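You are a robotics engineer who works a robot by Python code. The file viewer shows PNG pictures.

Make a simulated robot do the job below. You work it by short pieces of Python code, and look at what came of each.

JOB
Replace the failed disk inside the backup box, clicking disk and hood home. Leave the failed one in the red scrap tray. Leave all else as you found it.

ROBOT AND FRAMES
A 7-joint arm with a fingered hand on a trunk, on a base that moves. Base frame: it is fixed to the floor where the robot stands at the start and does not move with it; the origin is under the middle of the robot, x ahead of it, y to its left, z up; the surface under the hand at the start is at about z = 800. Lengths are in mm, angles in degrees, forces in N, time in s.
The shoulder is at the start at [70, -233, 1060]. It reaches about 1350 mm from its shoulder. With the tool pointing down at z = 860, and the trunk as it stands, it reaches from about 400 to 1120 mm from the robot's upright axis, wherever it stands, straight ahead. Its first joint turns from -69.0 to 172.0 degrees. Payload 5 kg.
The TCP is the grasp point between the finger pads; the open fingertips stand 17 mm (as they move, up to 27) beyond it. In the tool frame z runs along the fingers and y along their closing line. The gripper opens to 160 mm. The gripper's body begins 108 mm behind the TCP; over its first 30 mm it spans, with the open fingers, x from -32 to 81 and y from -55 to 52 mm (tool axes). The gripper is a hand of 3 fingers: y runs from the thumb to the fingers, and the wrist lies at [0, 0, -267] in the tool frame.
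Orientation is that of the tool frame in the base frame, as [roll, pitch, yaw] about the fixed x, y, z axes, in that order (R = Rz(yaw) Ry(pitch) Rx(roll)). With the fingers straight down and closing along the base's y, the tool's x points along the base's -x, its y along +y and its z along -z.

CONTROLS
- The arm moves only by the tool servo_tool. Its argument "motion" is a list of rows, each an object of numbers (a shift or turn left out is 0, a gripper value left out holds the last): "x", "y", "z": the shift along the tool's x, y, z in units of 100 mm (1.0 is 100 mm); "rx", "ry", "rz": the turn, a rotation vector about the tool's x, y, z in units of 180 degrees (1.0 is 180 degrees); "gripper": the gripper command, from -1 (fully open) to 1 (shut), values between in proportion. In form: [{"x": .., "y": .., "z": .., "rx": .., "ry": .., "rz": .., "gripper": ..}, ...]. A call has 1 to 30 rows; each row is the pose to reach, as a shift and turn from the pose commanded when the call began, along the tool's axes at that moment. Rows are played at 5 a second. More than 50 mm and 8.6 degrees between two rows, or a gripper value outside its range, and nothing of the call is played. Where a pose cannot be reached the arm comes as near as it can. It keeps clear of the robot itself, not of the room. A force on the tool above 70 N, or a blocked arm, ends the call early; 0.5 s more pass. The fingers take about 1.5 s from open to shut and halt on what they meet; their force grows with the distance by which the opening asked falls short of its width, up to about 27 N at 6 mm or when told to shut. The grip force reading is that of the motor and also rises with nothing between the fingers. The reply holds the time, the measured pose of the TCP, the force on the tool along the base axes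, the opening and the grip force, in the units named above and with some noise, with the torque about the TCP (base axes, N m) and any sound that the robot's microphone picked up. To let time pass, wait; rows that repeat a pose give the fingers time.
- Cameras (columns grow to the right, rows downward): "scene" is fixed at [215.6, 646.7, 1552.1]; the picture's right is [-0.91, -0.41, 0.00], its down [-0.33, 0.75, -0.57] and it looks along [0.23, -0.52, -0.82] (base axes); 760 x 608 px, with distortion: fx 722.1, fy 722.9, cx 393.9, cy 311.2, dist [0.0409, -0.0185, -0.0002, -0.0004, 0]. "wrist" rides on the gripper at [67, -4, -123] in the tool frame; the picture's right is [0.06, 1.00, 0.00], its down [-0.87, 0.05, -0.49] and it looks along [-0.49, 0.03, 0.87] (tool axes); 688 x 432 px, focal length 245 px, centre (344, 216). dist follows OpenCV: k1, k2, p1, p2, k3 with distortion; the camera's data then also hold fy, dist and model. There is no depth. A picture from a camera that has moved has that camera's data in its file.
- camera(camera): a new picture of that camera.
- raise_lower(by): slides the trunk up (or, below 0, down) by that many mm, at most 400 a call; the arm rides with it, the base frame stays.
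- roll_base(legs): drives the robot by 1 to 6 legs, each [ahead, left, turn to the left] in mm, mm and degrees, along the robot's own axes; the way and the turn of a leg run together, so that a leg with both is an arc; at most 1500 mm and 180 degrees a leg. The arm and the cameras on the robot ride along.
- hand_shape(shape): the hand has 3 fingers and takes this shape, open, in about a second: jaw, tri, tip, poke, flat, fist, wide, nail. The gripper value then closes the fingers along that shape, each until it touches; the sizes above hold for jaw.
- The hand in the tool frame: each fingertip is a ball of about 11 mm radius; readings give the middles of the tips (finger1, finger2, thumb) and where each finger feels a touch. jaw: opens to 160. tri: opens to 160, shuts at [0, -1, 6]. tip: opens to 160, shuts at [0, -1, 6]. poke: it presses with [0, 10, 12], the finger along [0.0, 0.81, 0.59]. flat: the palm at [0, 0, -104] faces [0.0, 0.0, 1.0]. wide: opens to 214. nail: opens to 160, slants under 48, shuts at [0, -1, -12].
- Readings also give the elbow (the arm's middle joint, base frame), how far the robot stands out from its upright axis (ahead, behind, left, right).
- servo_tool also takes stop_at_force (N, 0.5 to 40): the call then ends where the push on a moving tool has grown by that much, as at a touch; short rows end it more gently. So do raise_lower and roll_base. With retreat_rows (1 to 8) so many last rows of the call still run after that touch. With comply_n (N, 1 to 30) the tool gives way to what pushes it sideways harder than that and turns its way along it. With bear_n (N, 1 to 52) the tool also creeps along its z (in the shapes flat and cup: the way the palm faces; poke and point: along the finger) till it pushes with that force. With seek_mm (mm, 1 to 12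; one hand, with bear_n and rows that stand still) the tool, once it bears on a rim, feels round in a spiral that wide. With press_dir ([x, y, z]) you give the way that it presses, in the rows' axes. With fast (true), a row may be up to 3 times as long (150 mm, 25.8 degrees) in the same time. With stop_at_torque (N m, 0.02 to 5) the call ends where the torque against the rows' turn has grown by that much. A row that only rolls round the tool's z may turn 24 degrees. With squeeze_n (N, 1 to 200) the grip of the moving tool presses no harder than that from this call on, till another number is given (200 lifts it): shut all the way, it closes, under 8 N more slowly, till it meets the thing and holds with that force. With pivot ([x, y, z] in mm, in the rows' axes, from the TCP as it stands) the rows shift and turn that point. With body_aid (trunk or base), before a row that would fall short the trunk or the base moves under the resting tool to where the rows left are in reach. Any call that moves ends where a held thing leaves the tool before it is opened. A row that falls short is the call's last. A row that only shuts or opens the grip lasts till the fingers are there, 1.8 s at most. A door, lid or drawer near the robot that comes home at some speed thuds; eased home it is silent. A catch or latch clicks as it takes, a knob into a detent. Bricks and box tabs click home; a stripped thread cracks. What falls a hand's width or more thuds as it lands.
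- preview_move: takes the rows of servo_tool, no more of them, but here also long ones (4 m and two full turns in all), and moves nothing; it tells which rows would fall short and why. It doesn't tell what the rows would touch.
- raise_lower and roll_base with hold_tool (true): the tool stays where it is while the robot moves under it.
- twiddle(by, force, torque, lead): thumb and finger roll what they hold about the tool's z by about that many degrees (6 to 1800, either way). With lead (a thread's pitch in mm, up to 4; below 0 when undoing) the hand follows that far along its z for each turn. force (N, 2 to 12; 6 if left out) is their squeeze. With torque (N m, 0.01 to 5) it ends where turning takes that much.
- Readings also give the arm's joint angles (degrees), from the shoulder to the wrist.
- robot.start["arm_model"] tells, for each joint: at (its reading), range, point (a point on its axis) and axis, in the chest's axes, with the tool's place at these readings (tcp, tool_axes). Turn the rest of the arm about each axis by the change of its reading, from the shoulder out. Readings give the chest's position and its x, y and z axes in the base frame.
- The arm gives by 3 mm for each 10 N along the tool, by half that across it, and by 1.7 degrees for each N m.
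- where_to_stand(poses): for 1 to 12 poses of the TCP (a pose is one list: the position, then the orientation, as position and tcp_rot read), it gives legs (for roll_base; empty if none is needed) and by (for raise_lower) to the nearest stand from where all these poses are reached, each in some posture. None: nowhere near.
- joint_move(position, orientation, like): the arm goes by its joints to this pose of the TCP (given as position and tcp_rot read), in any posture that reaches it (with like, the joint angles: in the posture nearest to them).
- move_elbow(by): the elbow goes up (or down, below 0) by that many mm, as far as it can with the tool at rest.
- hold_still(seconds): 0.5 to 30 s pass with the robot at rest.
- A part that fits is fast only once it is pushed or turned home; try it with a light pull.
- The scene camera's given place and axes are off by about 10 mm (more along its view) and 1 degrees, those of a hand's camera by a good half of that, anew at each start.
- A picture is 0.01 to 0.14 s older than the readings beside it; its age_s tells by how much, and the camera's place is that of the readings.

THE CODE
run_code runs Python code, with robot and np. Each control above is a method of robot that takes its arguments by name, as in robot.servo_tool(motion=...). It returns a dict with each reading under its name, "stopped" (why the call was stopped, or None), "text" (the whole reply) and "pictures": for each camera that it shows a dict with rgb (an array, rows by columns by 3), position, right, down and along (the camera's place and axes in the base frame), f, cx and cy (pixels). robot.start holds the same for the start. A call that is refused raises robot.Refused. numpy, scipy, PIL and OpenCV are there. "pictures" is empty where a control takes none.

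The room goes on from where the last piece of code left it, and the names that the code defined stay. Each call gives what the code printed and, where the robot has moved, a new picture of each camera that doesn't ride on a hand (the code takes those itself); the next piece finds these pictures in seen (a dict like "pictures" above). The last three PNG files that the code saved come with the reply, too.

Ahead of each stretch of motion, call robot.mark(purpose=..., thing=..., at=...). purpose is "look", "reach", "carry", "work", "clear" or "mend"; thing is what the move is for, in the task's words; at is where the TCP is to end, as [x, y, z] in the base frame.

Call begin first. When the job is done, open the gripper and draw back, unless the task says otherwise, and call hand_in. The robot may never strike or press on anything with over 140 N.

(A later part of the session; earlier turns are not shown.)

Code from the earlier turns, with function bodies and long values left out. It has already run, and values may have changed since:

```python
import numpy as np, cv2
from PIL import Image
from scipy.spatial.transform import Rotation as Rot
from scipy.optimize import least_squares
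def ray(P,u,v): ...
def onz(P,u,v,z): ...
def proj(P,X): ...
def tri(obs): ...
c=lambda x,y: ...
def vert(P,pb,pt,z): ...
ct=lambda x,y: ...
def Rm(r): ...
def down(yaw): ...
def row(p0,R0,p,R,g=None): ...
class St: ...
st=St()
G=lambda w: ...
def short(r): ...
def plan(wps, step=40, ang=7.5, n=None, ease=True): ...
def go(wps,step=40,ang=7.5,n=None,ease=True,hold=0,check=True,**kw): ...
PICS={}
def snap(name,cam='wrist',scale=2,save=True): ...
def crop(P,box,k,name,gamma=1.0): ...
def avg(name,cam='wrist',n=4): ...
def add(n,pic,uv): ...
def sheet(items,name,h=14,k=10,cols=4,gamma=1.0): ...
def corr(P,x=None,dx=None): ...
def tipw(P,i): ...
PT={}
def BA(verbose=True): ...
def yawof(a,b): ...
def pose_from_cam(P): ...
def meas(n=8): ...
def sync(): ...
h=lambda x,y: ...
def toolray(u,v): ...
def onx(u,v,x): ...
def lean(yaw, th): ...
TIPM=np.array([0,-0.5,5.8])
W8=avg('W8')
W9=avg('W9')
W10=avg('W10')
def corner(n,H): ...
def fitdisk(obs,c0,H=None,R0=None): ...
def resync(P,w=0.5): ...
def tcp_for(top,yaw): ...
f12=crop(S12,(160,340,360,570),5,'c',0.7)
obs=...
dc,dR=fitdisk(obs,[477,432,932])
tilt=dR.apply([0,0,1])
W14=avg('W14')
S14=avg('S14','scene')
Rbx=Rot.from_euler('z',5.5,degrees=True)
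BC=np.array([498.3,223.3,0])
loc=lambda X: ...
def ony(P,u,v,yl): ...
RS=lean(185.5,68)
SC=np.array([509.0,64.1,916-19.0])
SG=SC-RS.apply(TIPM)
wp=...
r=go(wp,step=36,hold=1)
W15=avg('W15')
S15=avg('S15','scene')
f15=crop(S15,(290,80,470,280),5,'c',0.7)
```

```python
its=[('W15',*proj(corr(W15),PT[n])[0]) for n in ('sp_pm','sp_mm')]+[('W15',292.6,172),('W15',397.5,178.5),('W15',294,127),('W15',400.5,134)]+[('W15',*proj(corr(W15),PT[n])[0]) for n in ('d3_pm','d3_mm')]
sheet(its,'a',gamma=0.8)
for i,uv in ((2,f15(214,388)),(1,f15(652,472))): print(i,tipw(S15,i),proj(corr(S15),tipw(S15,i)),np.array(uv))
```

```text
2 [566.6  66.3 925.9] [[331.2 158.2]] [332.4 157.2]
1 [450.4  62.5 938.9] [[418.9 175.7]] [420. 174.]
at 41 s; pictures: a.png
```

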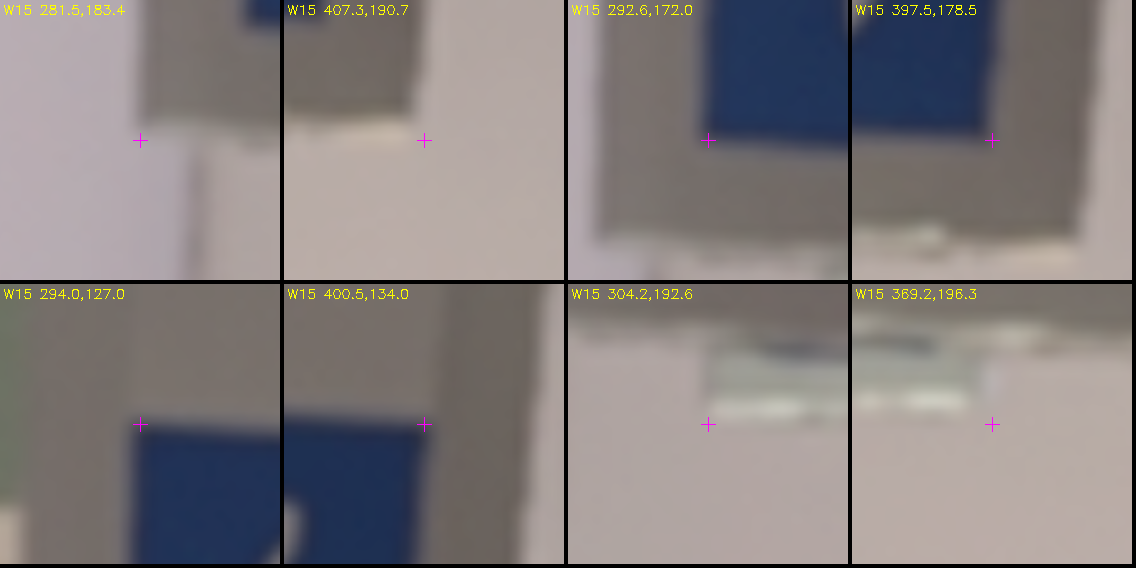

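```python
from scipy.ndimage import map_coordinates
def edge_line(img,a,b,w=4,m0=0.15,m1=0.85):
    a=np.array(a,float);b=np.array(b,float);d=(b-a)/np.linalg.norm(b-a);nrm=np.array([-d[1],d[0]]);pts=[]
    s=np.arange(-w,w+.01,0.25)
    for t in np.linspace(m0,m1,25):
        c0=a+(b-a)*t; q=c0+s[:,None]*nrm; v=map_coordinates(img,[q[:,1],q[:,0]],order=1)
        g=np.abs(np.gradient(v)); g=np.clip(g-0.3*g.max(),0,None); pts.append(c0+nrm*(g@s/g.sum()))
    pts=np.array(pts); vx,vy,x0,y0=cv2.fitLine(pts.astype(np.float32),cv2.DIST_HUBER,0,0.01,0.01).ravel()
    return np.array([x0,y0],float),np.array([vx,vy],float)
def quad(P,cs,ch=0,w=3):
    img=P['rgb'][...,ch].astype(float)
    for it in range(2):
        L=[edge_line(img,cs[i],cs[(i+1)%4],w) for i in range(4)]; out=[]
        for i in range(4):
            (p1,d1),(p2,d2)=L[i-1],L[i]; t=np.linalg.solve(np.stack([d1,-d2],1),p2-p1); out.append(p1+d1*t[0])
        cs=out
    return np.array(cs)
# label corners: (+x,low),(-x,low),(-x,high),(+x,high)
q8=quad(W8,[h(574,297),h(845,314),h(848,421),h(561,404)]); q9=quad(W9,[h(576,298),h(848,316),h(852,423),h(562,406)]); q10=quad(W10,[h(590,215),h(849,231),h(852,327),h(580,311)])
q15=quad(W15,[(293.3,126.4),(401.3,134),(397,178.7),(292,172)])
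for P,q in ((W8,q8),(W9,q9),(W10,q10)):
    print(np.array([ony(P,*uv,-41.5+1.7) for uv in q]).round(2).tolist())
print(q15)
def labelpts(w,z0,z1): return np.array([[w/2,-7.5,z0],[-w/2,-7.5,z0],[-w/2,-7.5,z1],[w/2,-7.5,z1]])
Q=np.mean([[ony(P,*uv,-41.5+1.7) for uv in q] for P,q in ((W8,q8),(W9,q9),(W10,q10))],0)
LW=(Q[0,0]-Q[1,0]+Q[3,0]-Q[2,0])/2; LZ0=Q[:2,2].mean()-926; LZ1=Q[2:,2].mean()-926; print(LW,LZ0,LZ1,Q[:,0].mean())
def fitpos(P,q,c0,R=Rbx):
    o=least_squares(lambda x:(proj(corr(P),x+R.apply(labelpts(LW,LZ0,LZ1)))-q).ravel(),c0); print(o.x.round(2).tolist(),o.fun.round(2).tolist()); return o.x
sp=fitpos(W15,q15,[509,64,916]); print('rel to hand',sp-pose_from_cam(W15)[0])
```

```text
[[29.83, -39.8, 895.17], [-28.48, -39.8, 895.3], [-28.45, -39.8, 919.38], [29.82, -39.8, 919.22]]
[[29.21, -39.8, 892.29], [-29.48, -39.8, 892.48], [-29.4, -39.8, 916.75], [29.34, -39.8, 916.47]]
[[28.82, -39.8, 894.67], [-29.54, -39.8, 894.86], [-29.3, -39.8, 918.93], [28.92, -39.8, 918.66]]
[[293.4 126.8]
 [400.7 134. ]
 [396.9 178.5]
 [291.9 172. ]]
58.43093588966383 -31.87205841985292 -7.764995228348198 0.1082053771375433
[509.2, 66.35, 917.31] [-0.14, 0.14, -0.05, -0.2, 0.06, -0.19, 0.14, 0.24]
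rel to hand [  1.8  11.3 -12. ]
at 41 s; pictures: none, as the robot has not moved
```

```python
resync(W15,1.0)
tgt=st.p+np.array([1.8,5.9,-27.8]); print(tgt)
robot.mark(purpose='reach',thing='spare disk',at=tgt.round().tolist())
r=go([(tgt+[0,0,8],RS,G(88)),(tgt,RS,G(84))],n=4,hold=1)
W16=avg('W16',n=2)
pred=proj(corr(W16),sp+Rbx.apply(labelpts(LW,LZ0,LZ1)))
q16=quad(W16,pred,w=4); sp2=fitpos(W16,q16,sp); pm,Rmm=pose_from_cam(W16); off=Rbx.inv().apply(sp2-(pm+Rmm.apply(TIPM))); print('disk top rel. to tip mid',off)
if abs(off[1])<1.3 and abs(off[0])<2 and 16.3<off[2]<20:
    r=robot.servo_tool(motion=[dict(gripper=1.0)],squeeze_n=22); st.g=1.0; st.last=r; short(r)
W17=avg('W17'); S17=avg('S17','scene')
Image.fromarray((255*(W17['rgb']/255.)**0.7).astype(np.uint8)).resize((1376,864),Image.LANCZOS).save('a.png')
f15=crop(S17,(290,80,470,280),5,'c',0.7)
```

```text
[509.7  61.2 900.7]
5 rows; cmd [509.7  61.2 900.7]
{'t': 42.6, 'stopped': None, 'position': [509.3, 64.1, 901.7], 'tcp_rot': [-180.0, 68.1, -84.6], 'contact_force': [-0.7, -0.3, -0.2], 'ft_torque': [-0.02, -0.02, -0.02], 'gripper_width': 83.1, 'grasp_force': 0.1}
fingertips: [[15.1, 52.0, 6.0], [-15.3, 51.8, 6.2], [0.8, -54.0, 5.1]]
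joint angles: [97.9, 55.2, -103.2, 137.1, -15.4, 12.2, -7.4]
joints allow a turn about the tool's z of: [180.0, -160.0]
[509.87, 65.12, 918.02] [-0.02, 0.2, -0.08, -0.24, 0.1, -0.26, 0.01, 0.3]
disk top rel. to tip mid [-0.7 -3.3 18.1]
at 43 s; pictures: scene, a.png, c.png
```

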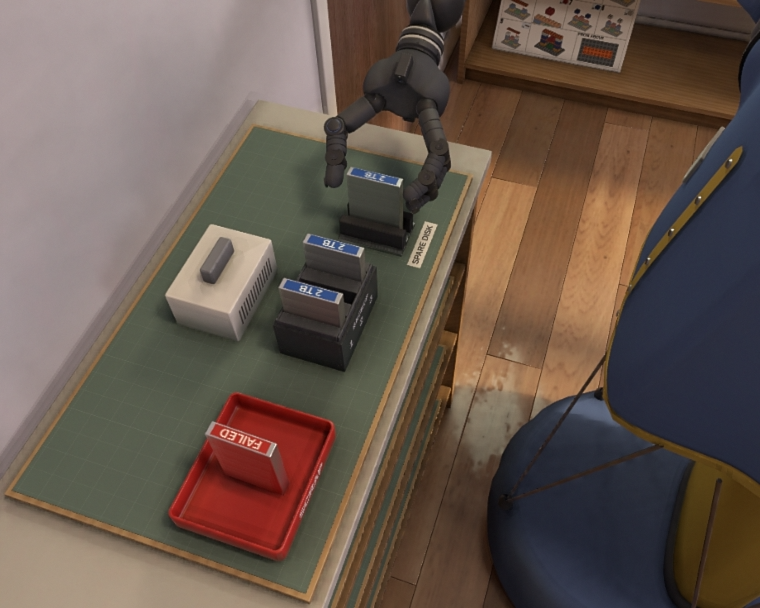

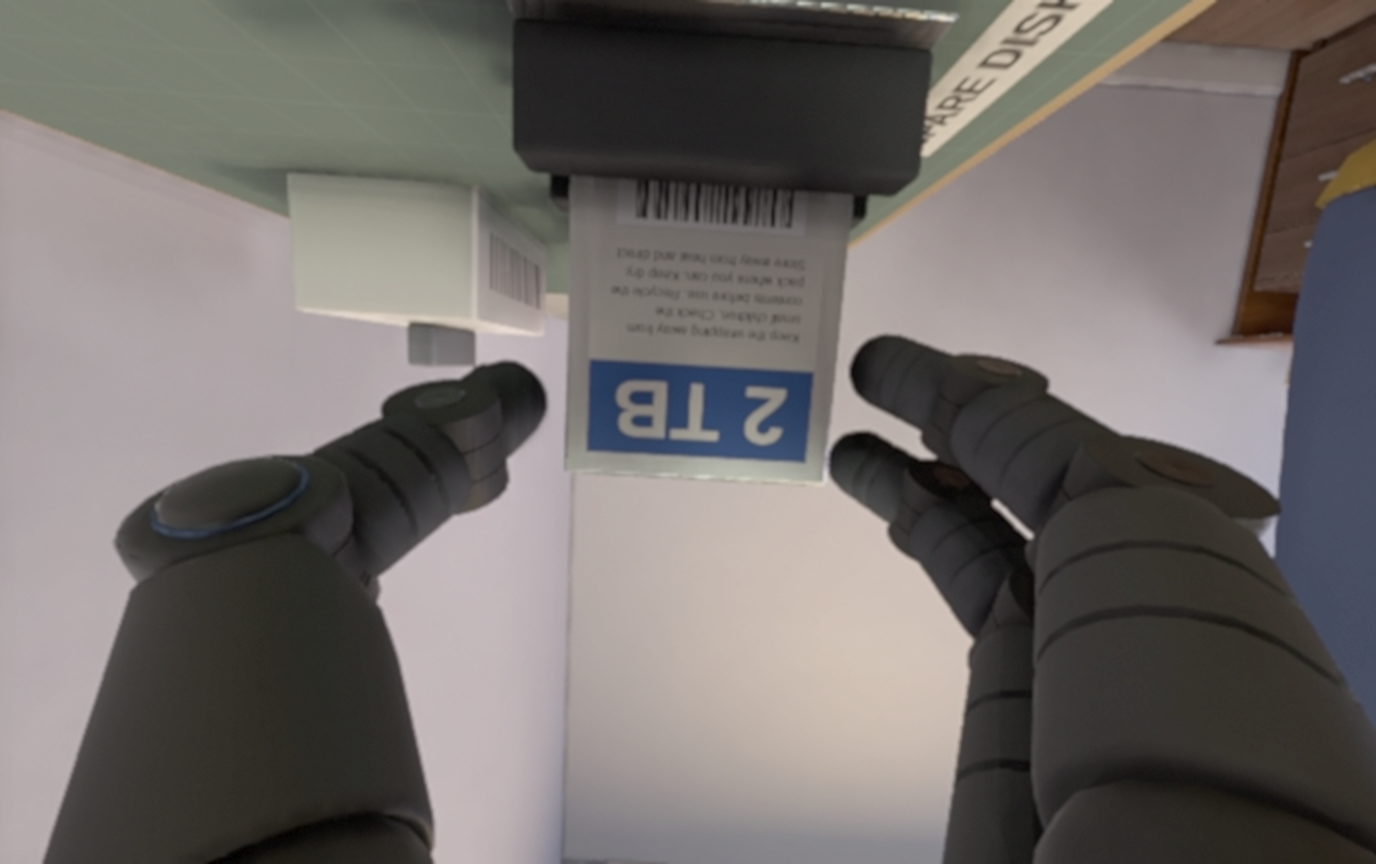

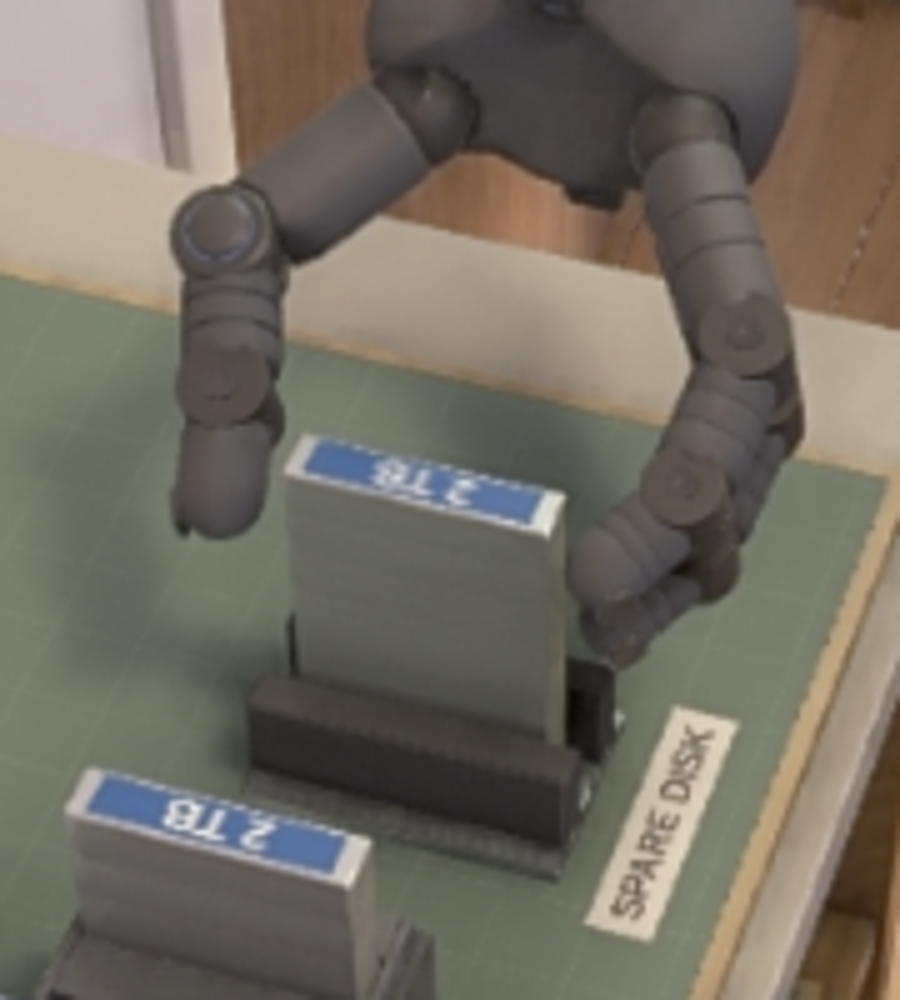

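```python
def reldisk(name,guess):
    P=avg(name,n=2); q=quad(P,proj(corr(P),guess+Rbx.apply(labelpts(LW,LZ0,LZ1))),w=4); s_=fitpos(P,q,guess); pm,Rmm=pose_from_cam(P)
    off=Rbx.inv().apply(s_-(pm+Rmm.apply(TIPM))); print('disk top rel. to tip mid',off,'hand',pm); return s_,off,q
r=go([(st.p+Rbx.apply([-0.5,-3.2,0]),RS,G(79))],n=2,hold=1)
sp2,off,q=reldisk('W18',sp2)
if abs(off[1])<1.3 and abs(off[0])<2 and 16.3<off[2]<20:
    r=robot.servo_tool(motion=[dict(gripper=1.0)],squeeze_n=22); st.g=1.0; st.last=r; short(r)
    sp2,off,q=reldisk('W19',sp2)
    Image.fromarray((255*(PICS['W19']['rgb']/255.)**0.7).astype(np.uint8)).resize((1376,864),Image.LANCZOS).save('a.png')
S17=avg('S17','scene');f15=crop(S17,(290,80,470,280),5,'c',0.7)
```

```text
3 rows; cmd [509.5  58.  900.7]
{'t': 43.6, 'stopped': None, 'position': [510.2, 61.5, 902.1], 'tcp_rot': [-180.0, 68.1, -84.6], 'contact_force': [0.1, -1.0, 0.4], 'ft_torque': [-0.02, 0.0, 0.0], 'gripper_width': 78.4, 'grasp_force': 0.1}
fingertips: [[15.6, 50.6, 5.9], [-14.9, 50.1, 6.5], [0.3, -51.1, 5.3]]
joint angles: [97.9, 55.5, -103.2, 137.1, -15.5, 12.5, -7.5]
joints allow a turn about the tool's z of: [180.0, -160.0]
[509.73, 65.22, 916.64] [0.08, 0.12, -0.07, -0.2, 0.07, -0.19, -0.08, 0.26]
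disk top rel. to tip mid [-0.8 -0.6 18.2] hand [510.4  60.5 900.6]
{'t': 44.8, 'stopped': None, 'position': [510.4, 61.5, 902.0], 'tcp_rot': [180.0, 68.0, -84.8], 'contact_force': [0.2, 0.1, 0.1], 'ft_torque': [-0.01, 0.03, -0.04], 'gripper_width': 64.0, 'grasp_force': 22.2}
mean force: [0.07, -0.01, 0.12]
fingertips: [[14.2, 44.6, 6.6], [-15.2, 44.0, 6.6], [0.5, -42.6, 4.7]]
touch: [[14.9, 36.0, 6.9], [-15.2, 36.0, 5.4], [-0.3, -34.7, 4.6]]
joint angles: [97.9, 55.5, -103.2, 137.1, -15.5, 12.5, -7.5]
joints allow a turn about the tool's z of: [180.0, -160.0]
[510.05, 64.98, 916.59] [-0.21, 0.11, -0.09, -0.17, 0.09, -0.09, 0.22, 0.14]
disk top rel. to tip mid [-0.6 -1.  18.2] hand [510.6  60.6 900.5]
at 45 s; pictures: scene, a.png, c.png
```

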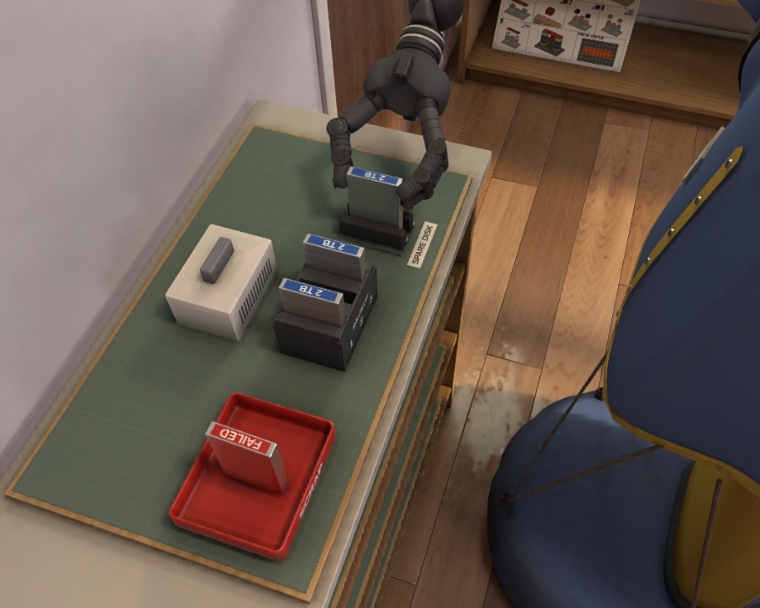

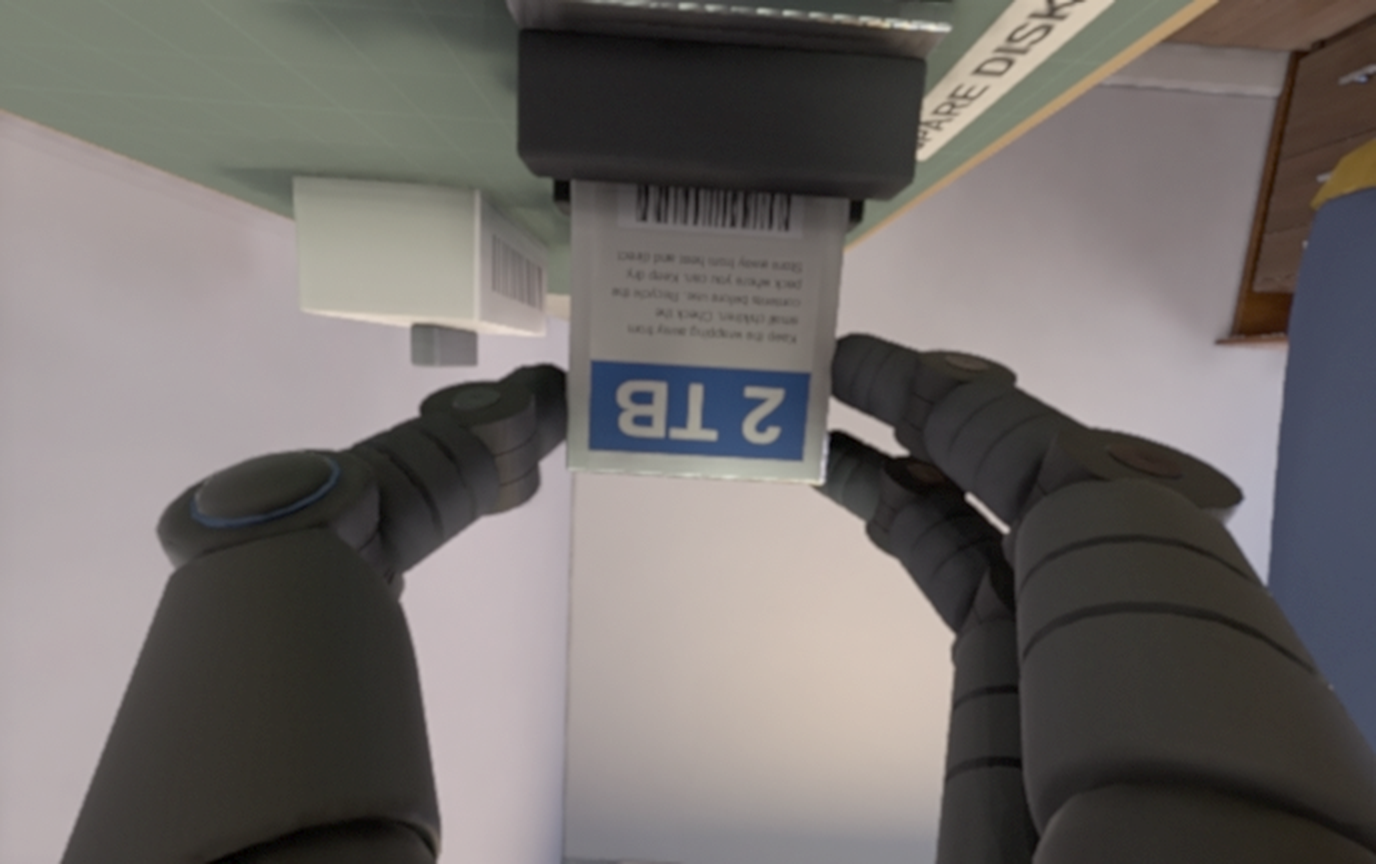

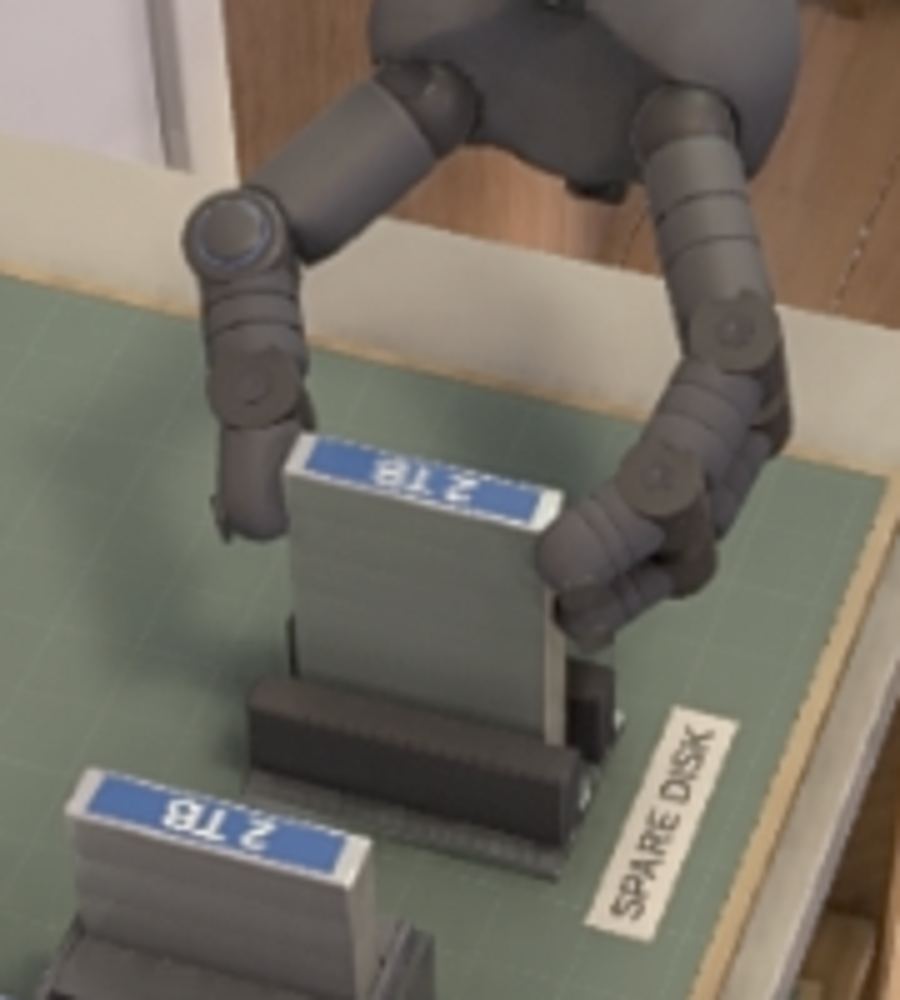

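```python
st.p=np.array([510.4,61.0,901.3])
SLOT=np.array([498.3,224.7,926.0])
OFF=np.array([-0.6,-0.9,18.2])
seatTCP=SLOT-Rbx.apply(OFF)-RS.apply(TIPM); print(seatTCP)
robot.mark(purpose='carry',thing='spare disk',at=seatTCP.round().tolist())
p=st.p
r=go([(p+[0,0,12],RS),(p+[0,0,45],RS),(p+[-0.5,8,110],RS),([505,125,1032],RS),([seatTCP[0]+0.5,seatTCP[1]-12,1030],RS),([seatTCP[0],seatTCP[1],1005],RS)],step=22,hold=2)
W20=avg('W20'); S20=avg('S20','scene')
Image.fromarray((255*(W20['rgb']/255.)**0.7).astype(np.uint8)).resize((1376,864),Image.LANCZOS).save('a.png')
f20=crop(S20,(260,170,400,380),6,'c',0.6)
print(pose_from_cam(W20)[0],(RS.inv()*pose_from_cam(W20)[1]).as_rotvec(degrees=True))
```

```text
[498.8 220.3 910. ]
17 rows; cmd [ 498.8  220.3 1005. ]
{'t': 48.3, 'stopped': None, 'position': [500.4, 219.6, 1004.6], 'tcp_rot': [179.6, 67.9, -85.0], 'contact_force': [-0.9, 0.2, -1.5], 'ft_torque': [0.0, -0.04, 0.0], 'gripper_width': 63.7, 'grasp_force': 21.9}
mean force: [0.05, -0.33, -1.92]
fingertips: [[15.6, 43.1, 6.5], [-15.2, 43.3, 5.9], [0.5, -42.6, 4.7]]
touch: [[14.7, 36.6, 6.1], [-14.5, 35.6, 4.5], [0.0, -34.7, 4.9]]
joint angles: [105.3, 36.2, -96.3, 133.4, -15.6, 2.5, 10.6]
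joints allow a turn about the tool's z of: [160.0, -180.0]
[ 499.7  218.9 1004.3] [0.  0.1 0.1]
at 48 s; pictures: scene, a.png, c.png
```

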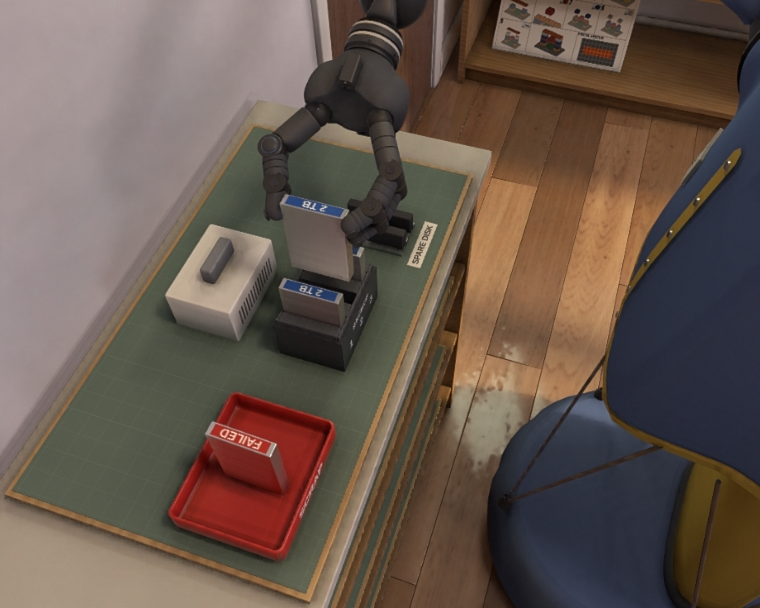

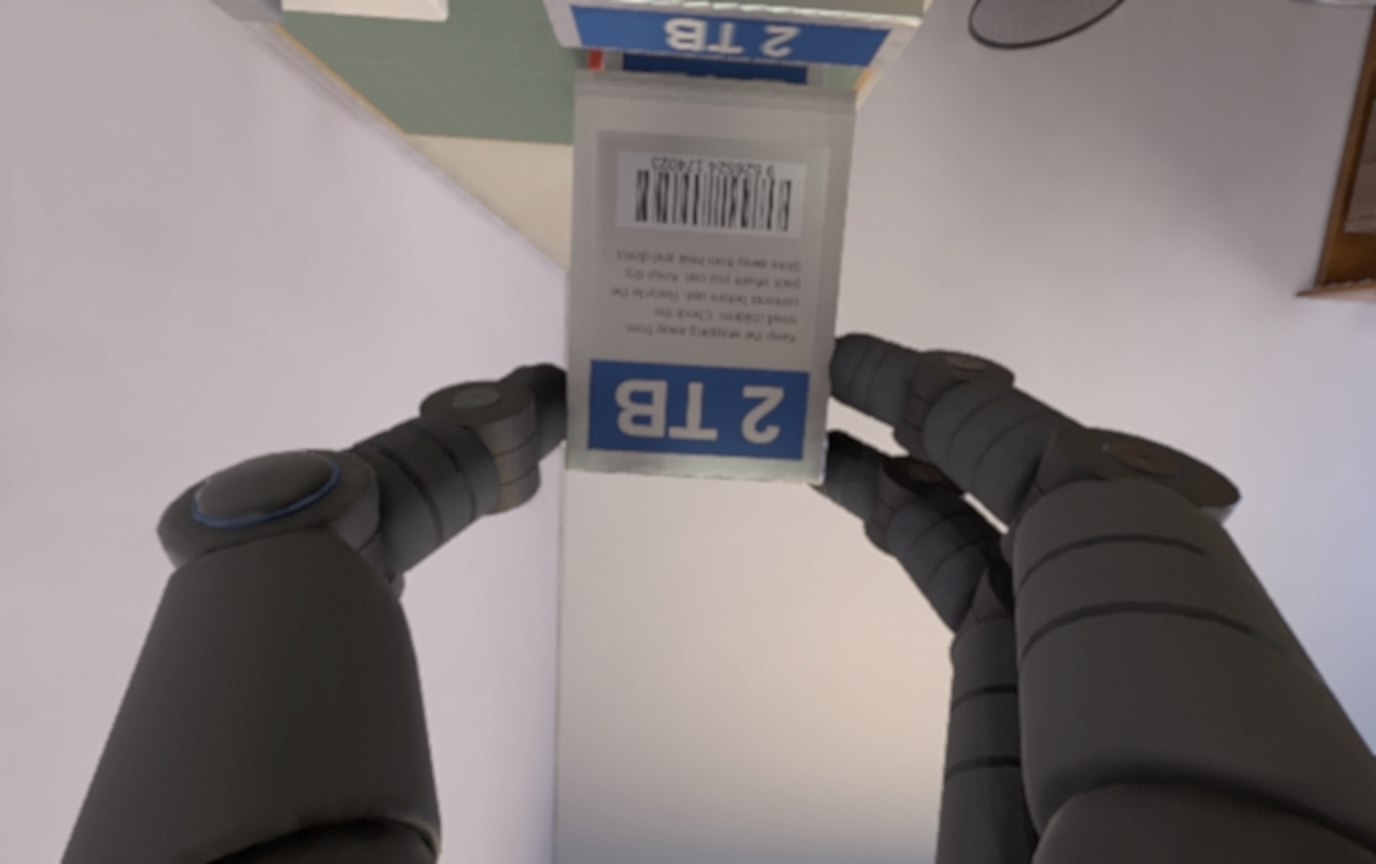

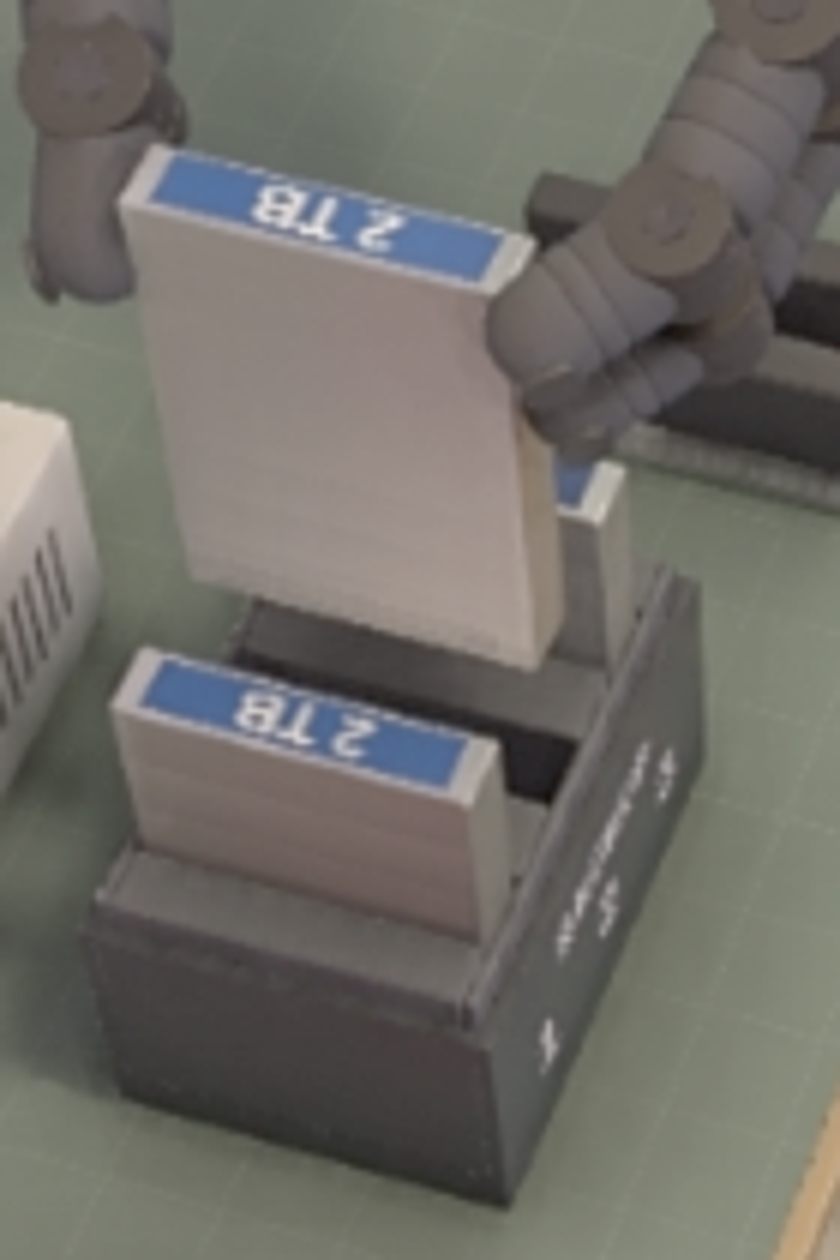

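```python
W19=PICS['W19']
def track(A,B,pts,win=9):
    a=cv2.cvtColor(A['rgb'],cv2.COLOR_RGB2GRAY);b=cv2.cvtColor(B['rgb'],cv2.COLOR_RGB2GRAY);out=[]
    for u,v in pts:
        t=cv2.resize(a[v-win:v+win+1,u-win:u+win+1],None,fx=8,fy=8,interpolation=cv2.INTER_CUBIC); s_=cv2.resize(b[v-win-4:v+win+5,u-win-4:u+win+5],None,fx=8,fy=8,interpolation=cv2.INTER_CUBIC)
        m=cv2.matchTemplate(s_,t,cv2.TM_CCOEFF_NORMED); y,x=np.unravel_index(m.argmax(),m.shape); out.append(((x-32)/8,(y-32)/8,round(float(m.max()),2)))
    return out
print(track(W19,W20,[(322,108),(390,110),(320,205),(382,208)]))
def corner(n,H): return np.array([35 if n[0]=='p' else -35, 7.5 if n[1]=='p' else -7.5, 0 if n[2]=='t' else -H])
obs=[('W20','pmb',h(575,69)),('W20','mmb',h(856,90)),('W20','pmt',h(565,470)),('W20','mmt',h(822,485)),
 ('S20','ppt',f20(117,200)),('S20','pmt',f20(155,141)),('S20','mmt',f20(537,236)),('S20','ppb',f20(187,578)),('S20','mpb',f20(536,670)),('S20','mmb',f20(566,618))]
dc,dR=fitdisk(obs,[499,224,1021]); print('bottom',dc+dR.apply([0,0,-100]))
dc,dR=fitdisk(obs[:4],[499,224,1021],H=100); print('bottom (wrist only)',dc+dR.apply([0,0,-100]))
dc,dR=fitdisk(obs[4:],[499,224,1021],H=100); print('bottom (scene only)',dc+dR.apply([0,0,-100]))
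```

```text
[(np.float64(-0.25), np.float64(-0.125), 0.77), (np.float64(-0.75), np.float64(0.25), 0.68), (np.float64(-0.375), np.float64(-0.25), 0.99), (np.float64(-0.375), np.float64(-0.25), 1.0)]
top centre [ 499.9  219.9 1018.5] rot [1.29, 0.21, -0.32] H 99.0 res [-1.2  0.   1.1  0.5 -1.6  1.   0.9 -0.2  0.   0.7 -0.3  0.4  0.4  0.8
 -0.   0.7  0.3  1.2  0.2 -0.2 -0. ]
bottom [499.3 222.1 918.5]
top centre [ 499.5  222.  1018.6] rot [0.9, 0.23, 0.05] H 100.0 res [-0.2  0.3  0.6  0.1 -0.4  0.3  0.  -0.7  0. ]
bottom (wrist only) [499.  223.6 918.6]
top centre [ 502.4  216.2 1014.7] rot [1.3, 0.21, -0.4] H 100.0 res [ 0.2 -0.  -0.1 -0.2 -0.   0.1  0.2  0.2  0.   0.6 -0.2 -0.7  0. ]
bottom (scene only) [501.8 218.4 914.7]
at 48 s; pictures: none, as the robot has not moved
```

```python
RI=Rot.from_rotvec(Rbx.apply([np.radians(-0.9),np.radians(-0.15),0]))*st.R
r=go([(st.p+[-0.9,2.2,-28],RI)],n=4,hold=2)
W21=avg('W21'); S21=avg('S21','scene')
Image.fromarray((255*(W21['rgb']/255.)**0.7).astype(np.uint8)).resize((1376,864),Image.LANCZOS).save('a.png')
f21=crop(S21,(270,200,390,340),8,'c',0.55)
print(pose_from_cam(W21)[0],(RS.inv()*pose_from_cam(W21)[1]).as_rotvec(degrees=True))
```

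```text
6 rows; cmd [497.9 222.5 977. ]
{'t': 49.6, 'stopped': None, 'position': [500.1, 221.5, 978.4], 'tcp_rot': [179.1, 67.0, -85.4], 'contact_force': [0.5, 0.5, -0.6], 'ft_torque': [-0.04, 0.01, 0.02], 'gripper_width': 63.7, 'grasp_force': 22.4}
mean force: [0.28, 0.11, -1.78]
fingertips: [[15.6, 43.1, 6.5], [-15.2, 43.3, 5.9], [0.5, -42.6, 4.7]]
touch: [[15.2, 36.1, 6.2], [-15.5, 36.0, 4.9], [-0.6, -33.5, 5.2]]
joint angles: [103.7, 35.3, -97.9, 133.3, -15.6, 1.1, 8.5]
joints allow a turn about the tool's z of: [160.0, -180.0]
[499.3 222.6 977.1] [-0.2  1.   0.3]
at 50 s; pictures: scene, a.png, c.png
```

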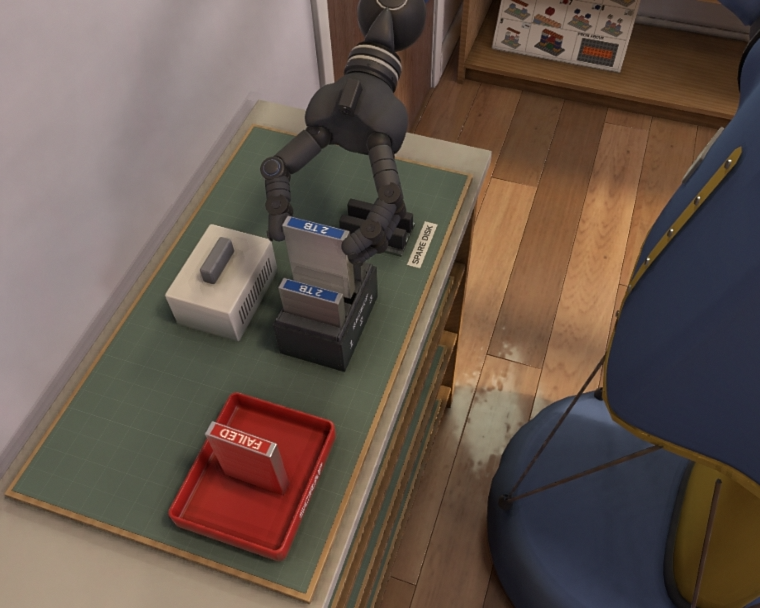

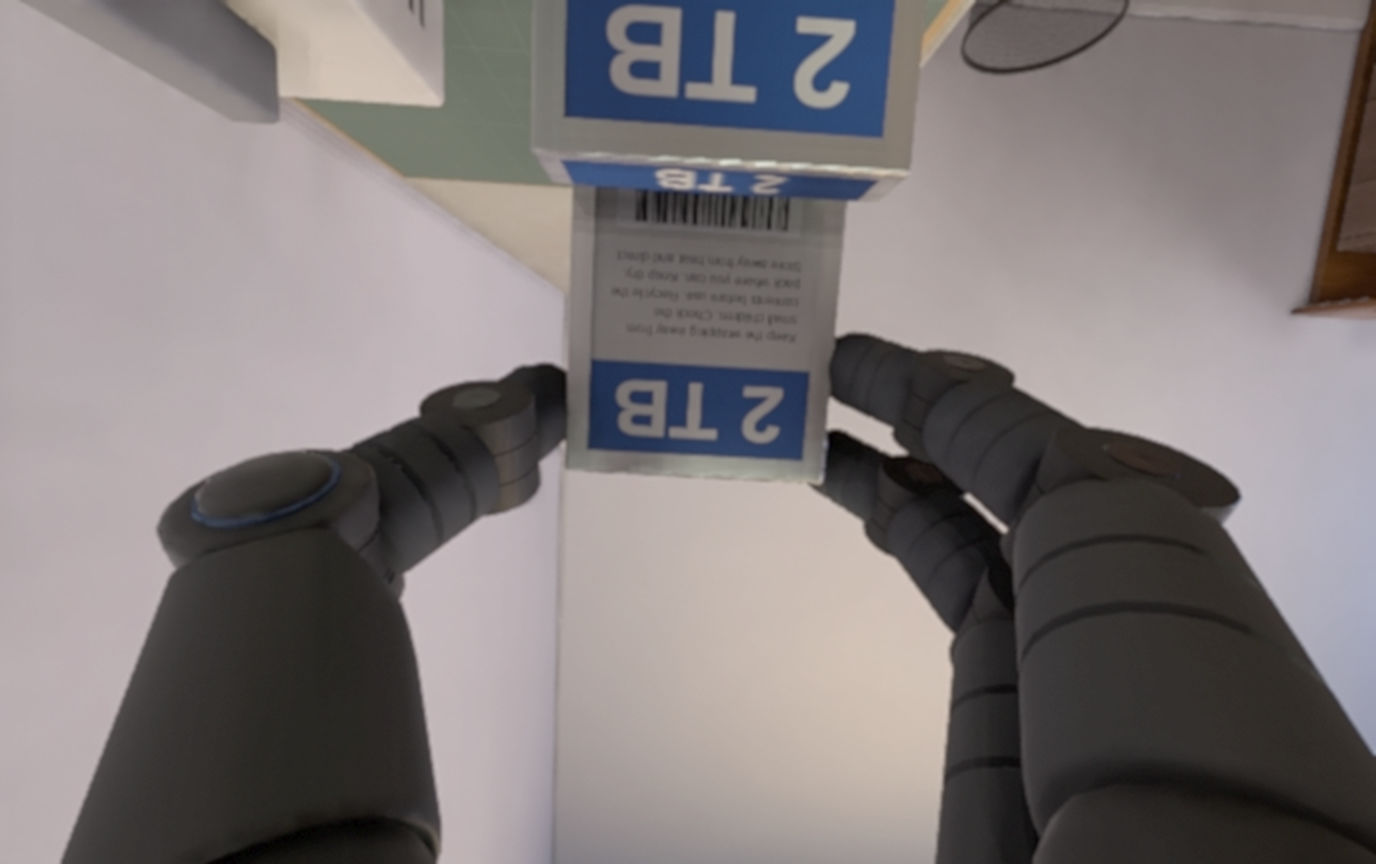

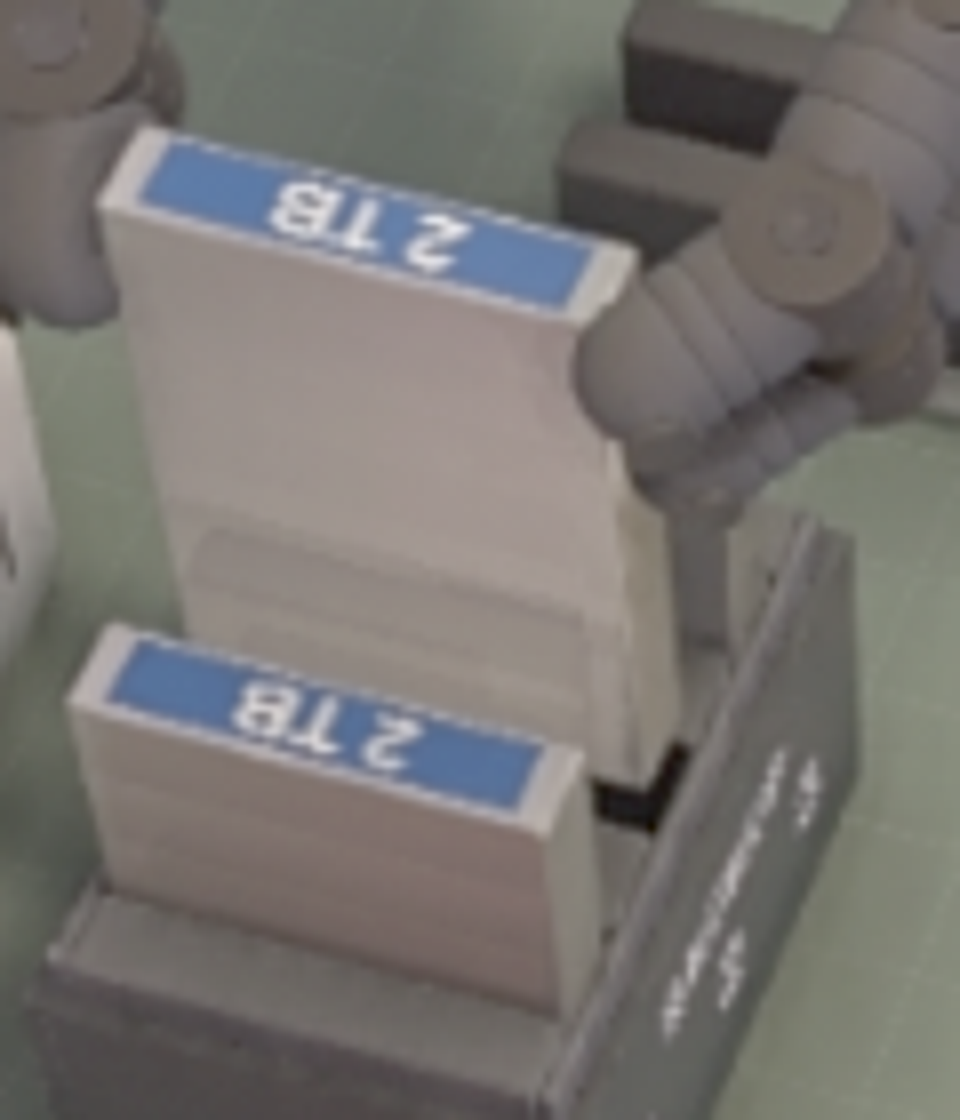

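```python
img=W21['rgb'][...,0].astype(float)
a,b=np.array(h(564,116)),np.array(h(883,137))
Lt=edge_line(img,a,b,3);Ll=edge_line(img,a,h(567,4),3);Lr=edge_line(img,b,h(893,4),3)
def inter(L1,L2): t=np.linalg.solve(np.stack([L1[1],-L2[1]],1),L2[0]-L1[0]); return L1[0]+L1[1]*t[0]
q3=np.array([inter(Lt,Lr),inter(Lt,Ll)]); print(q3)
o=least_squares(lambda x:(proj(corr(W21),x+Rbx.apply(labelpts(LW,LZ0,LZ1)[2:]))-q3).ravel(),[501,190,926]); print('d3',o.x,o.fun)
slot=o.x+Rbx.apply([0,34,0])
q=quad(W21,q if False else [h(591,360),h(808,373),h(802,460),h(588,448)]); top=fitpos(W21,q,[499,224,991])
pm20,R20=pose_from_cam(W20); pm,Rmm=pose_from_cam(W21)
dc,dR=fitdisk(obs[:4],[499,224,1021],H=100)
dc2=pm+Rmm.apply(R20.inv().apply(dc-pm20)); dR2=Rmm*R20.inv()*dR
print('slot',slot,'top',top,dc2,'bottom',dc2+dR2.apply([0,0,-100]),(Rbx.inv()*dR2).as_rotvec(degrees=True))
Sc=corr(S21)
print('scene slot corners',loc(onz(Sc,*f20(549,806),882)),loc(onz(Sc,*f20(577,742),882)),'disk foot',loc(onz(Sc,*f21(643,792),891.5)),loc(onz(Sc,*f21(684,738),891.5)))
```

```text
[[440.8  68.4]
 [281.6  57.9]]
d3 [501.8 191.2 926.3] [ 0.  -0.2 -0.   0.2]
[498.92, 226.98, 992.97] [-0.05, 0.49, -0.23, -0.54, 0.28, -0.53, 0.01, 0.56]
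top centre [ 499.5  222.  1018.6] rot [0.9, 0.23, 0.05] H 100.0 res [-0.2  0.3  0.6  0.1 -0.4  0.3  0.  -0.7  0. ]
slot [498.5 225.  926.3] top [498.9 227.  993. ] [499.2 226.  991.2] bottom [498.4 225.9 891.2] [-0.   0.4  0.2]
scene slot corners [-34.7   8.4 882. ] [-34.6  -7.4 882. ] disk foot [-33.8   8.  891.5] [-36.   -2.7 891.5]
at 50 s; pictures: none, as the robot has not moved
```

```python
robot.mark(purpose='work',thing='spare disk',at=[499,221,910])
p=st.p
r=go([(p+[0,-1.0,-5],st.R),(p+[0,-1.0,-56],st.R)],n=12,ease=False,stop_at_force=4)
W22=avg('W22'); S22=avg('S22','scene')
Image.fromarray((255*(W22['rgb']/255.)**0.7).astype(np.uint8)).resize((1376,864),Image.LANCZOS).save('a.png')
f21=crop(S22,(270,200,390,340),8,'c',0.55)
print(pose_from_cam(W22)[0],(RS.inv()*pose_from_cam(W22)[1]).as_rotvec(degrees=True))
```

```text
12 rows; cmd [497.9 221.5 921. ]
{'t': 52.4, 'stopped': None, 'position': [499.8, 221.3, 922.3], 'tcp_rot': [179.3, 67.1, -85.3], 'contact_force': [-0.2, -0.8, -2.4], 'ft_torque': [0.02, 0.0, 0.0], 'gripper_width': 63.4, 'grasp_force': 22.1}
fingertips: [[15.6, 43.1, 6.5], [-15.2, 43.3, 5.9], [0.5, -42.6, 4.7]]
touch: [[15.0, 35.3, 6.1], [-15.0, 36.1, 5.1], [0.0, -35.6, 5.1]]
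joint angles: [99.2, 35.2, -100.5, 133.4, -14.2, -1.2, 2.7]
joints allow a turn about the tool's z of: [170.0, -170.0]
[499.1 221.9 922.8] [-0.2  0.9  0.2]
at 52 s; pictures: scene, a.png, c.png
```

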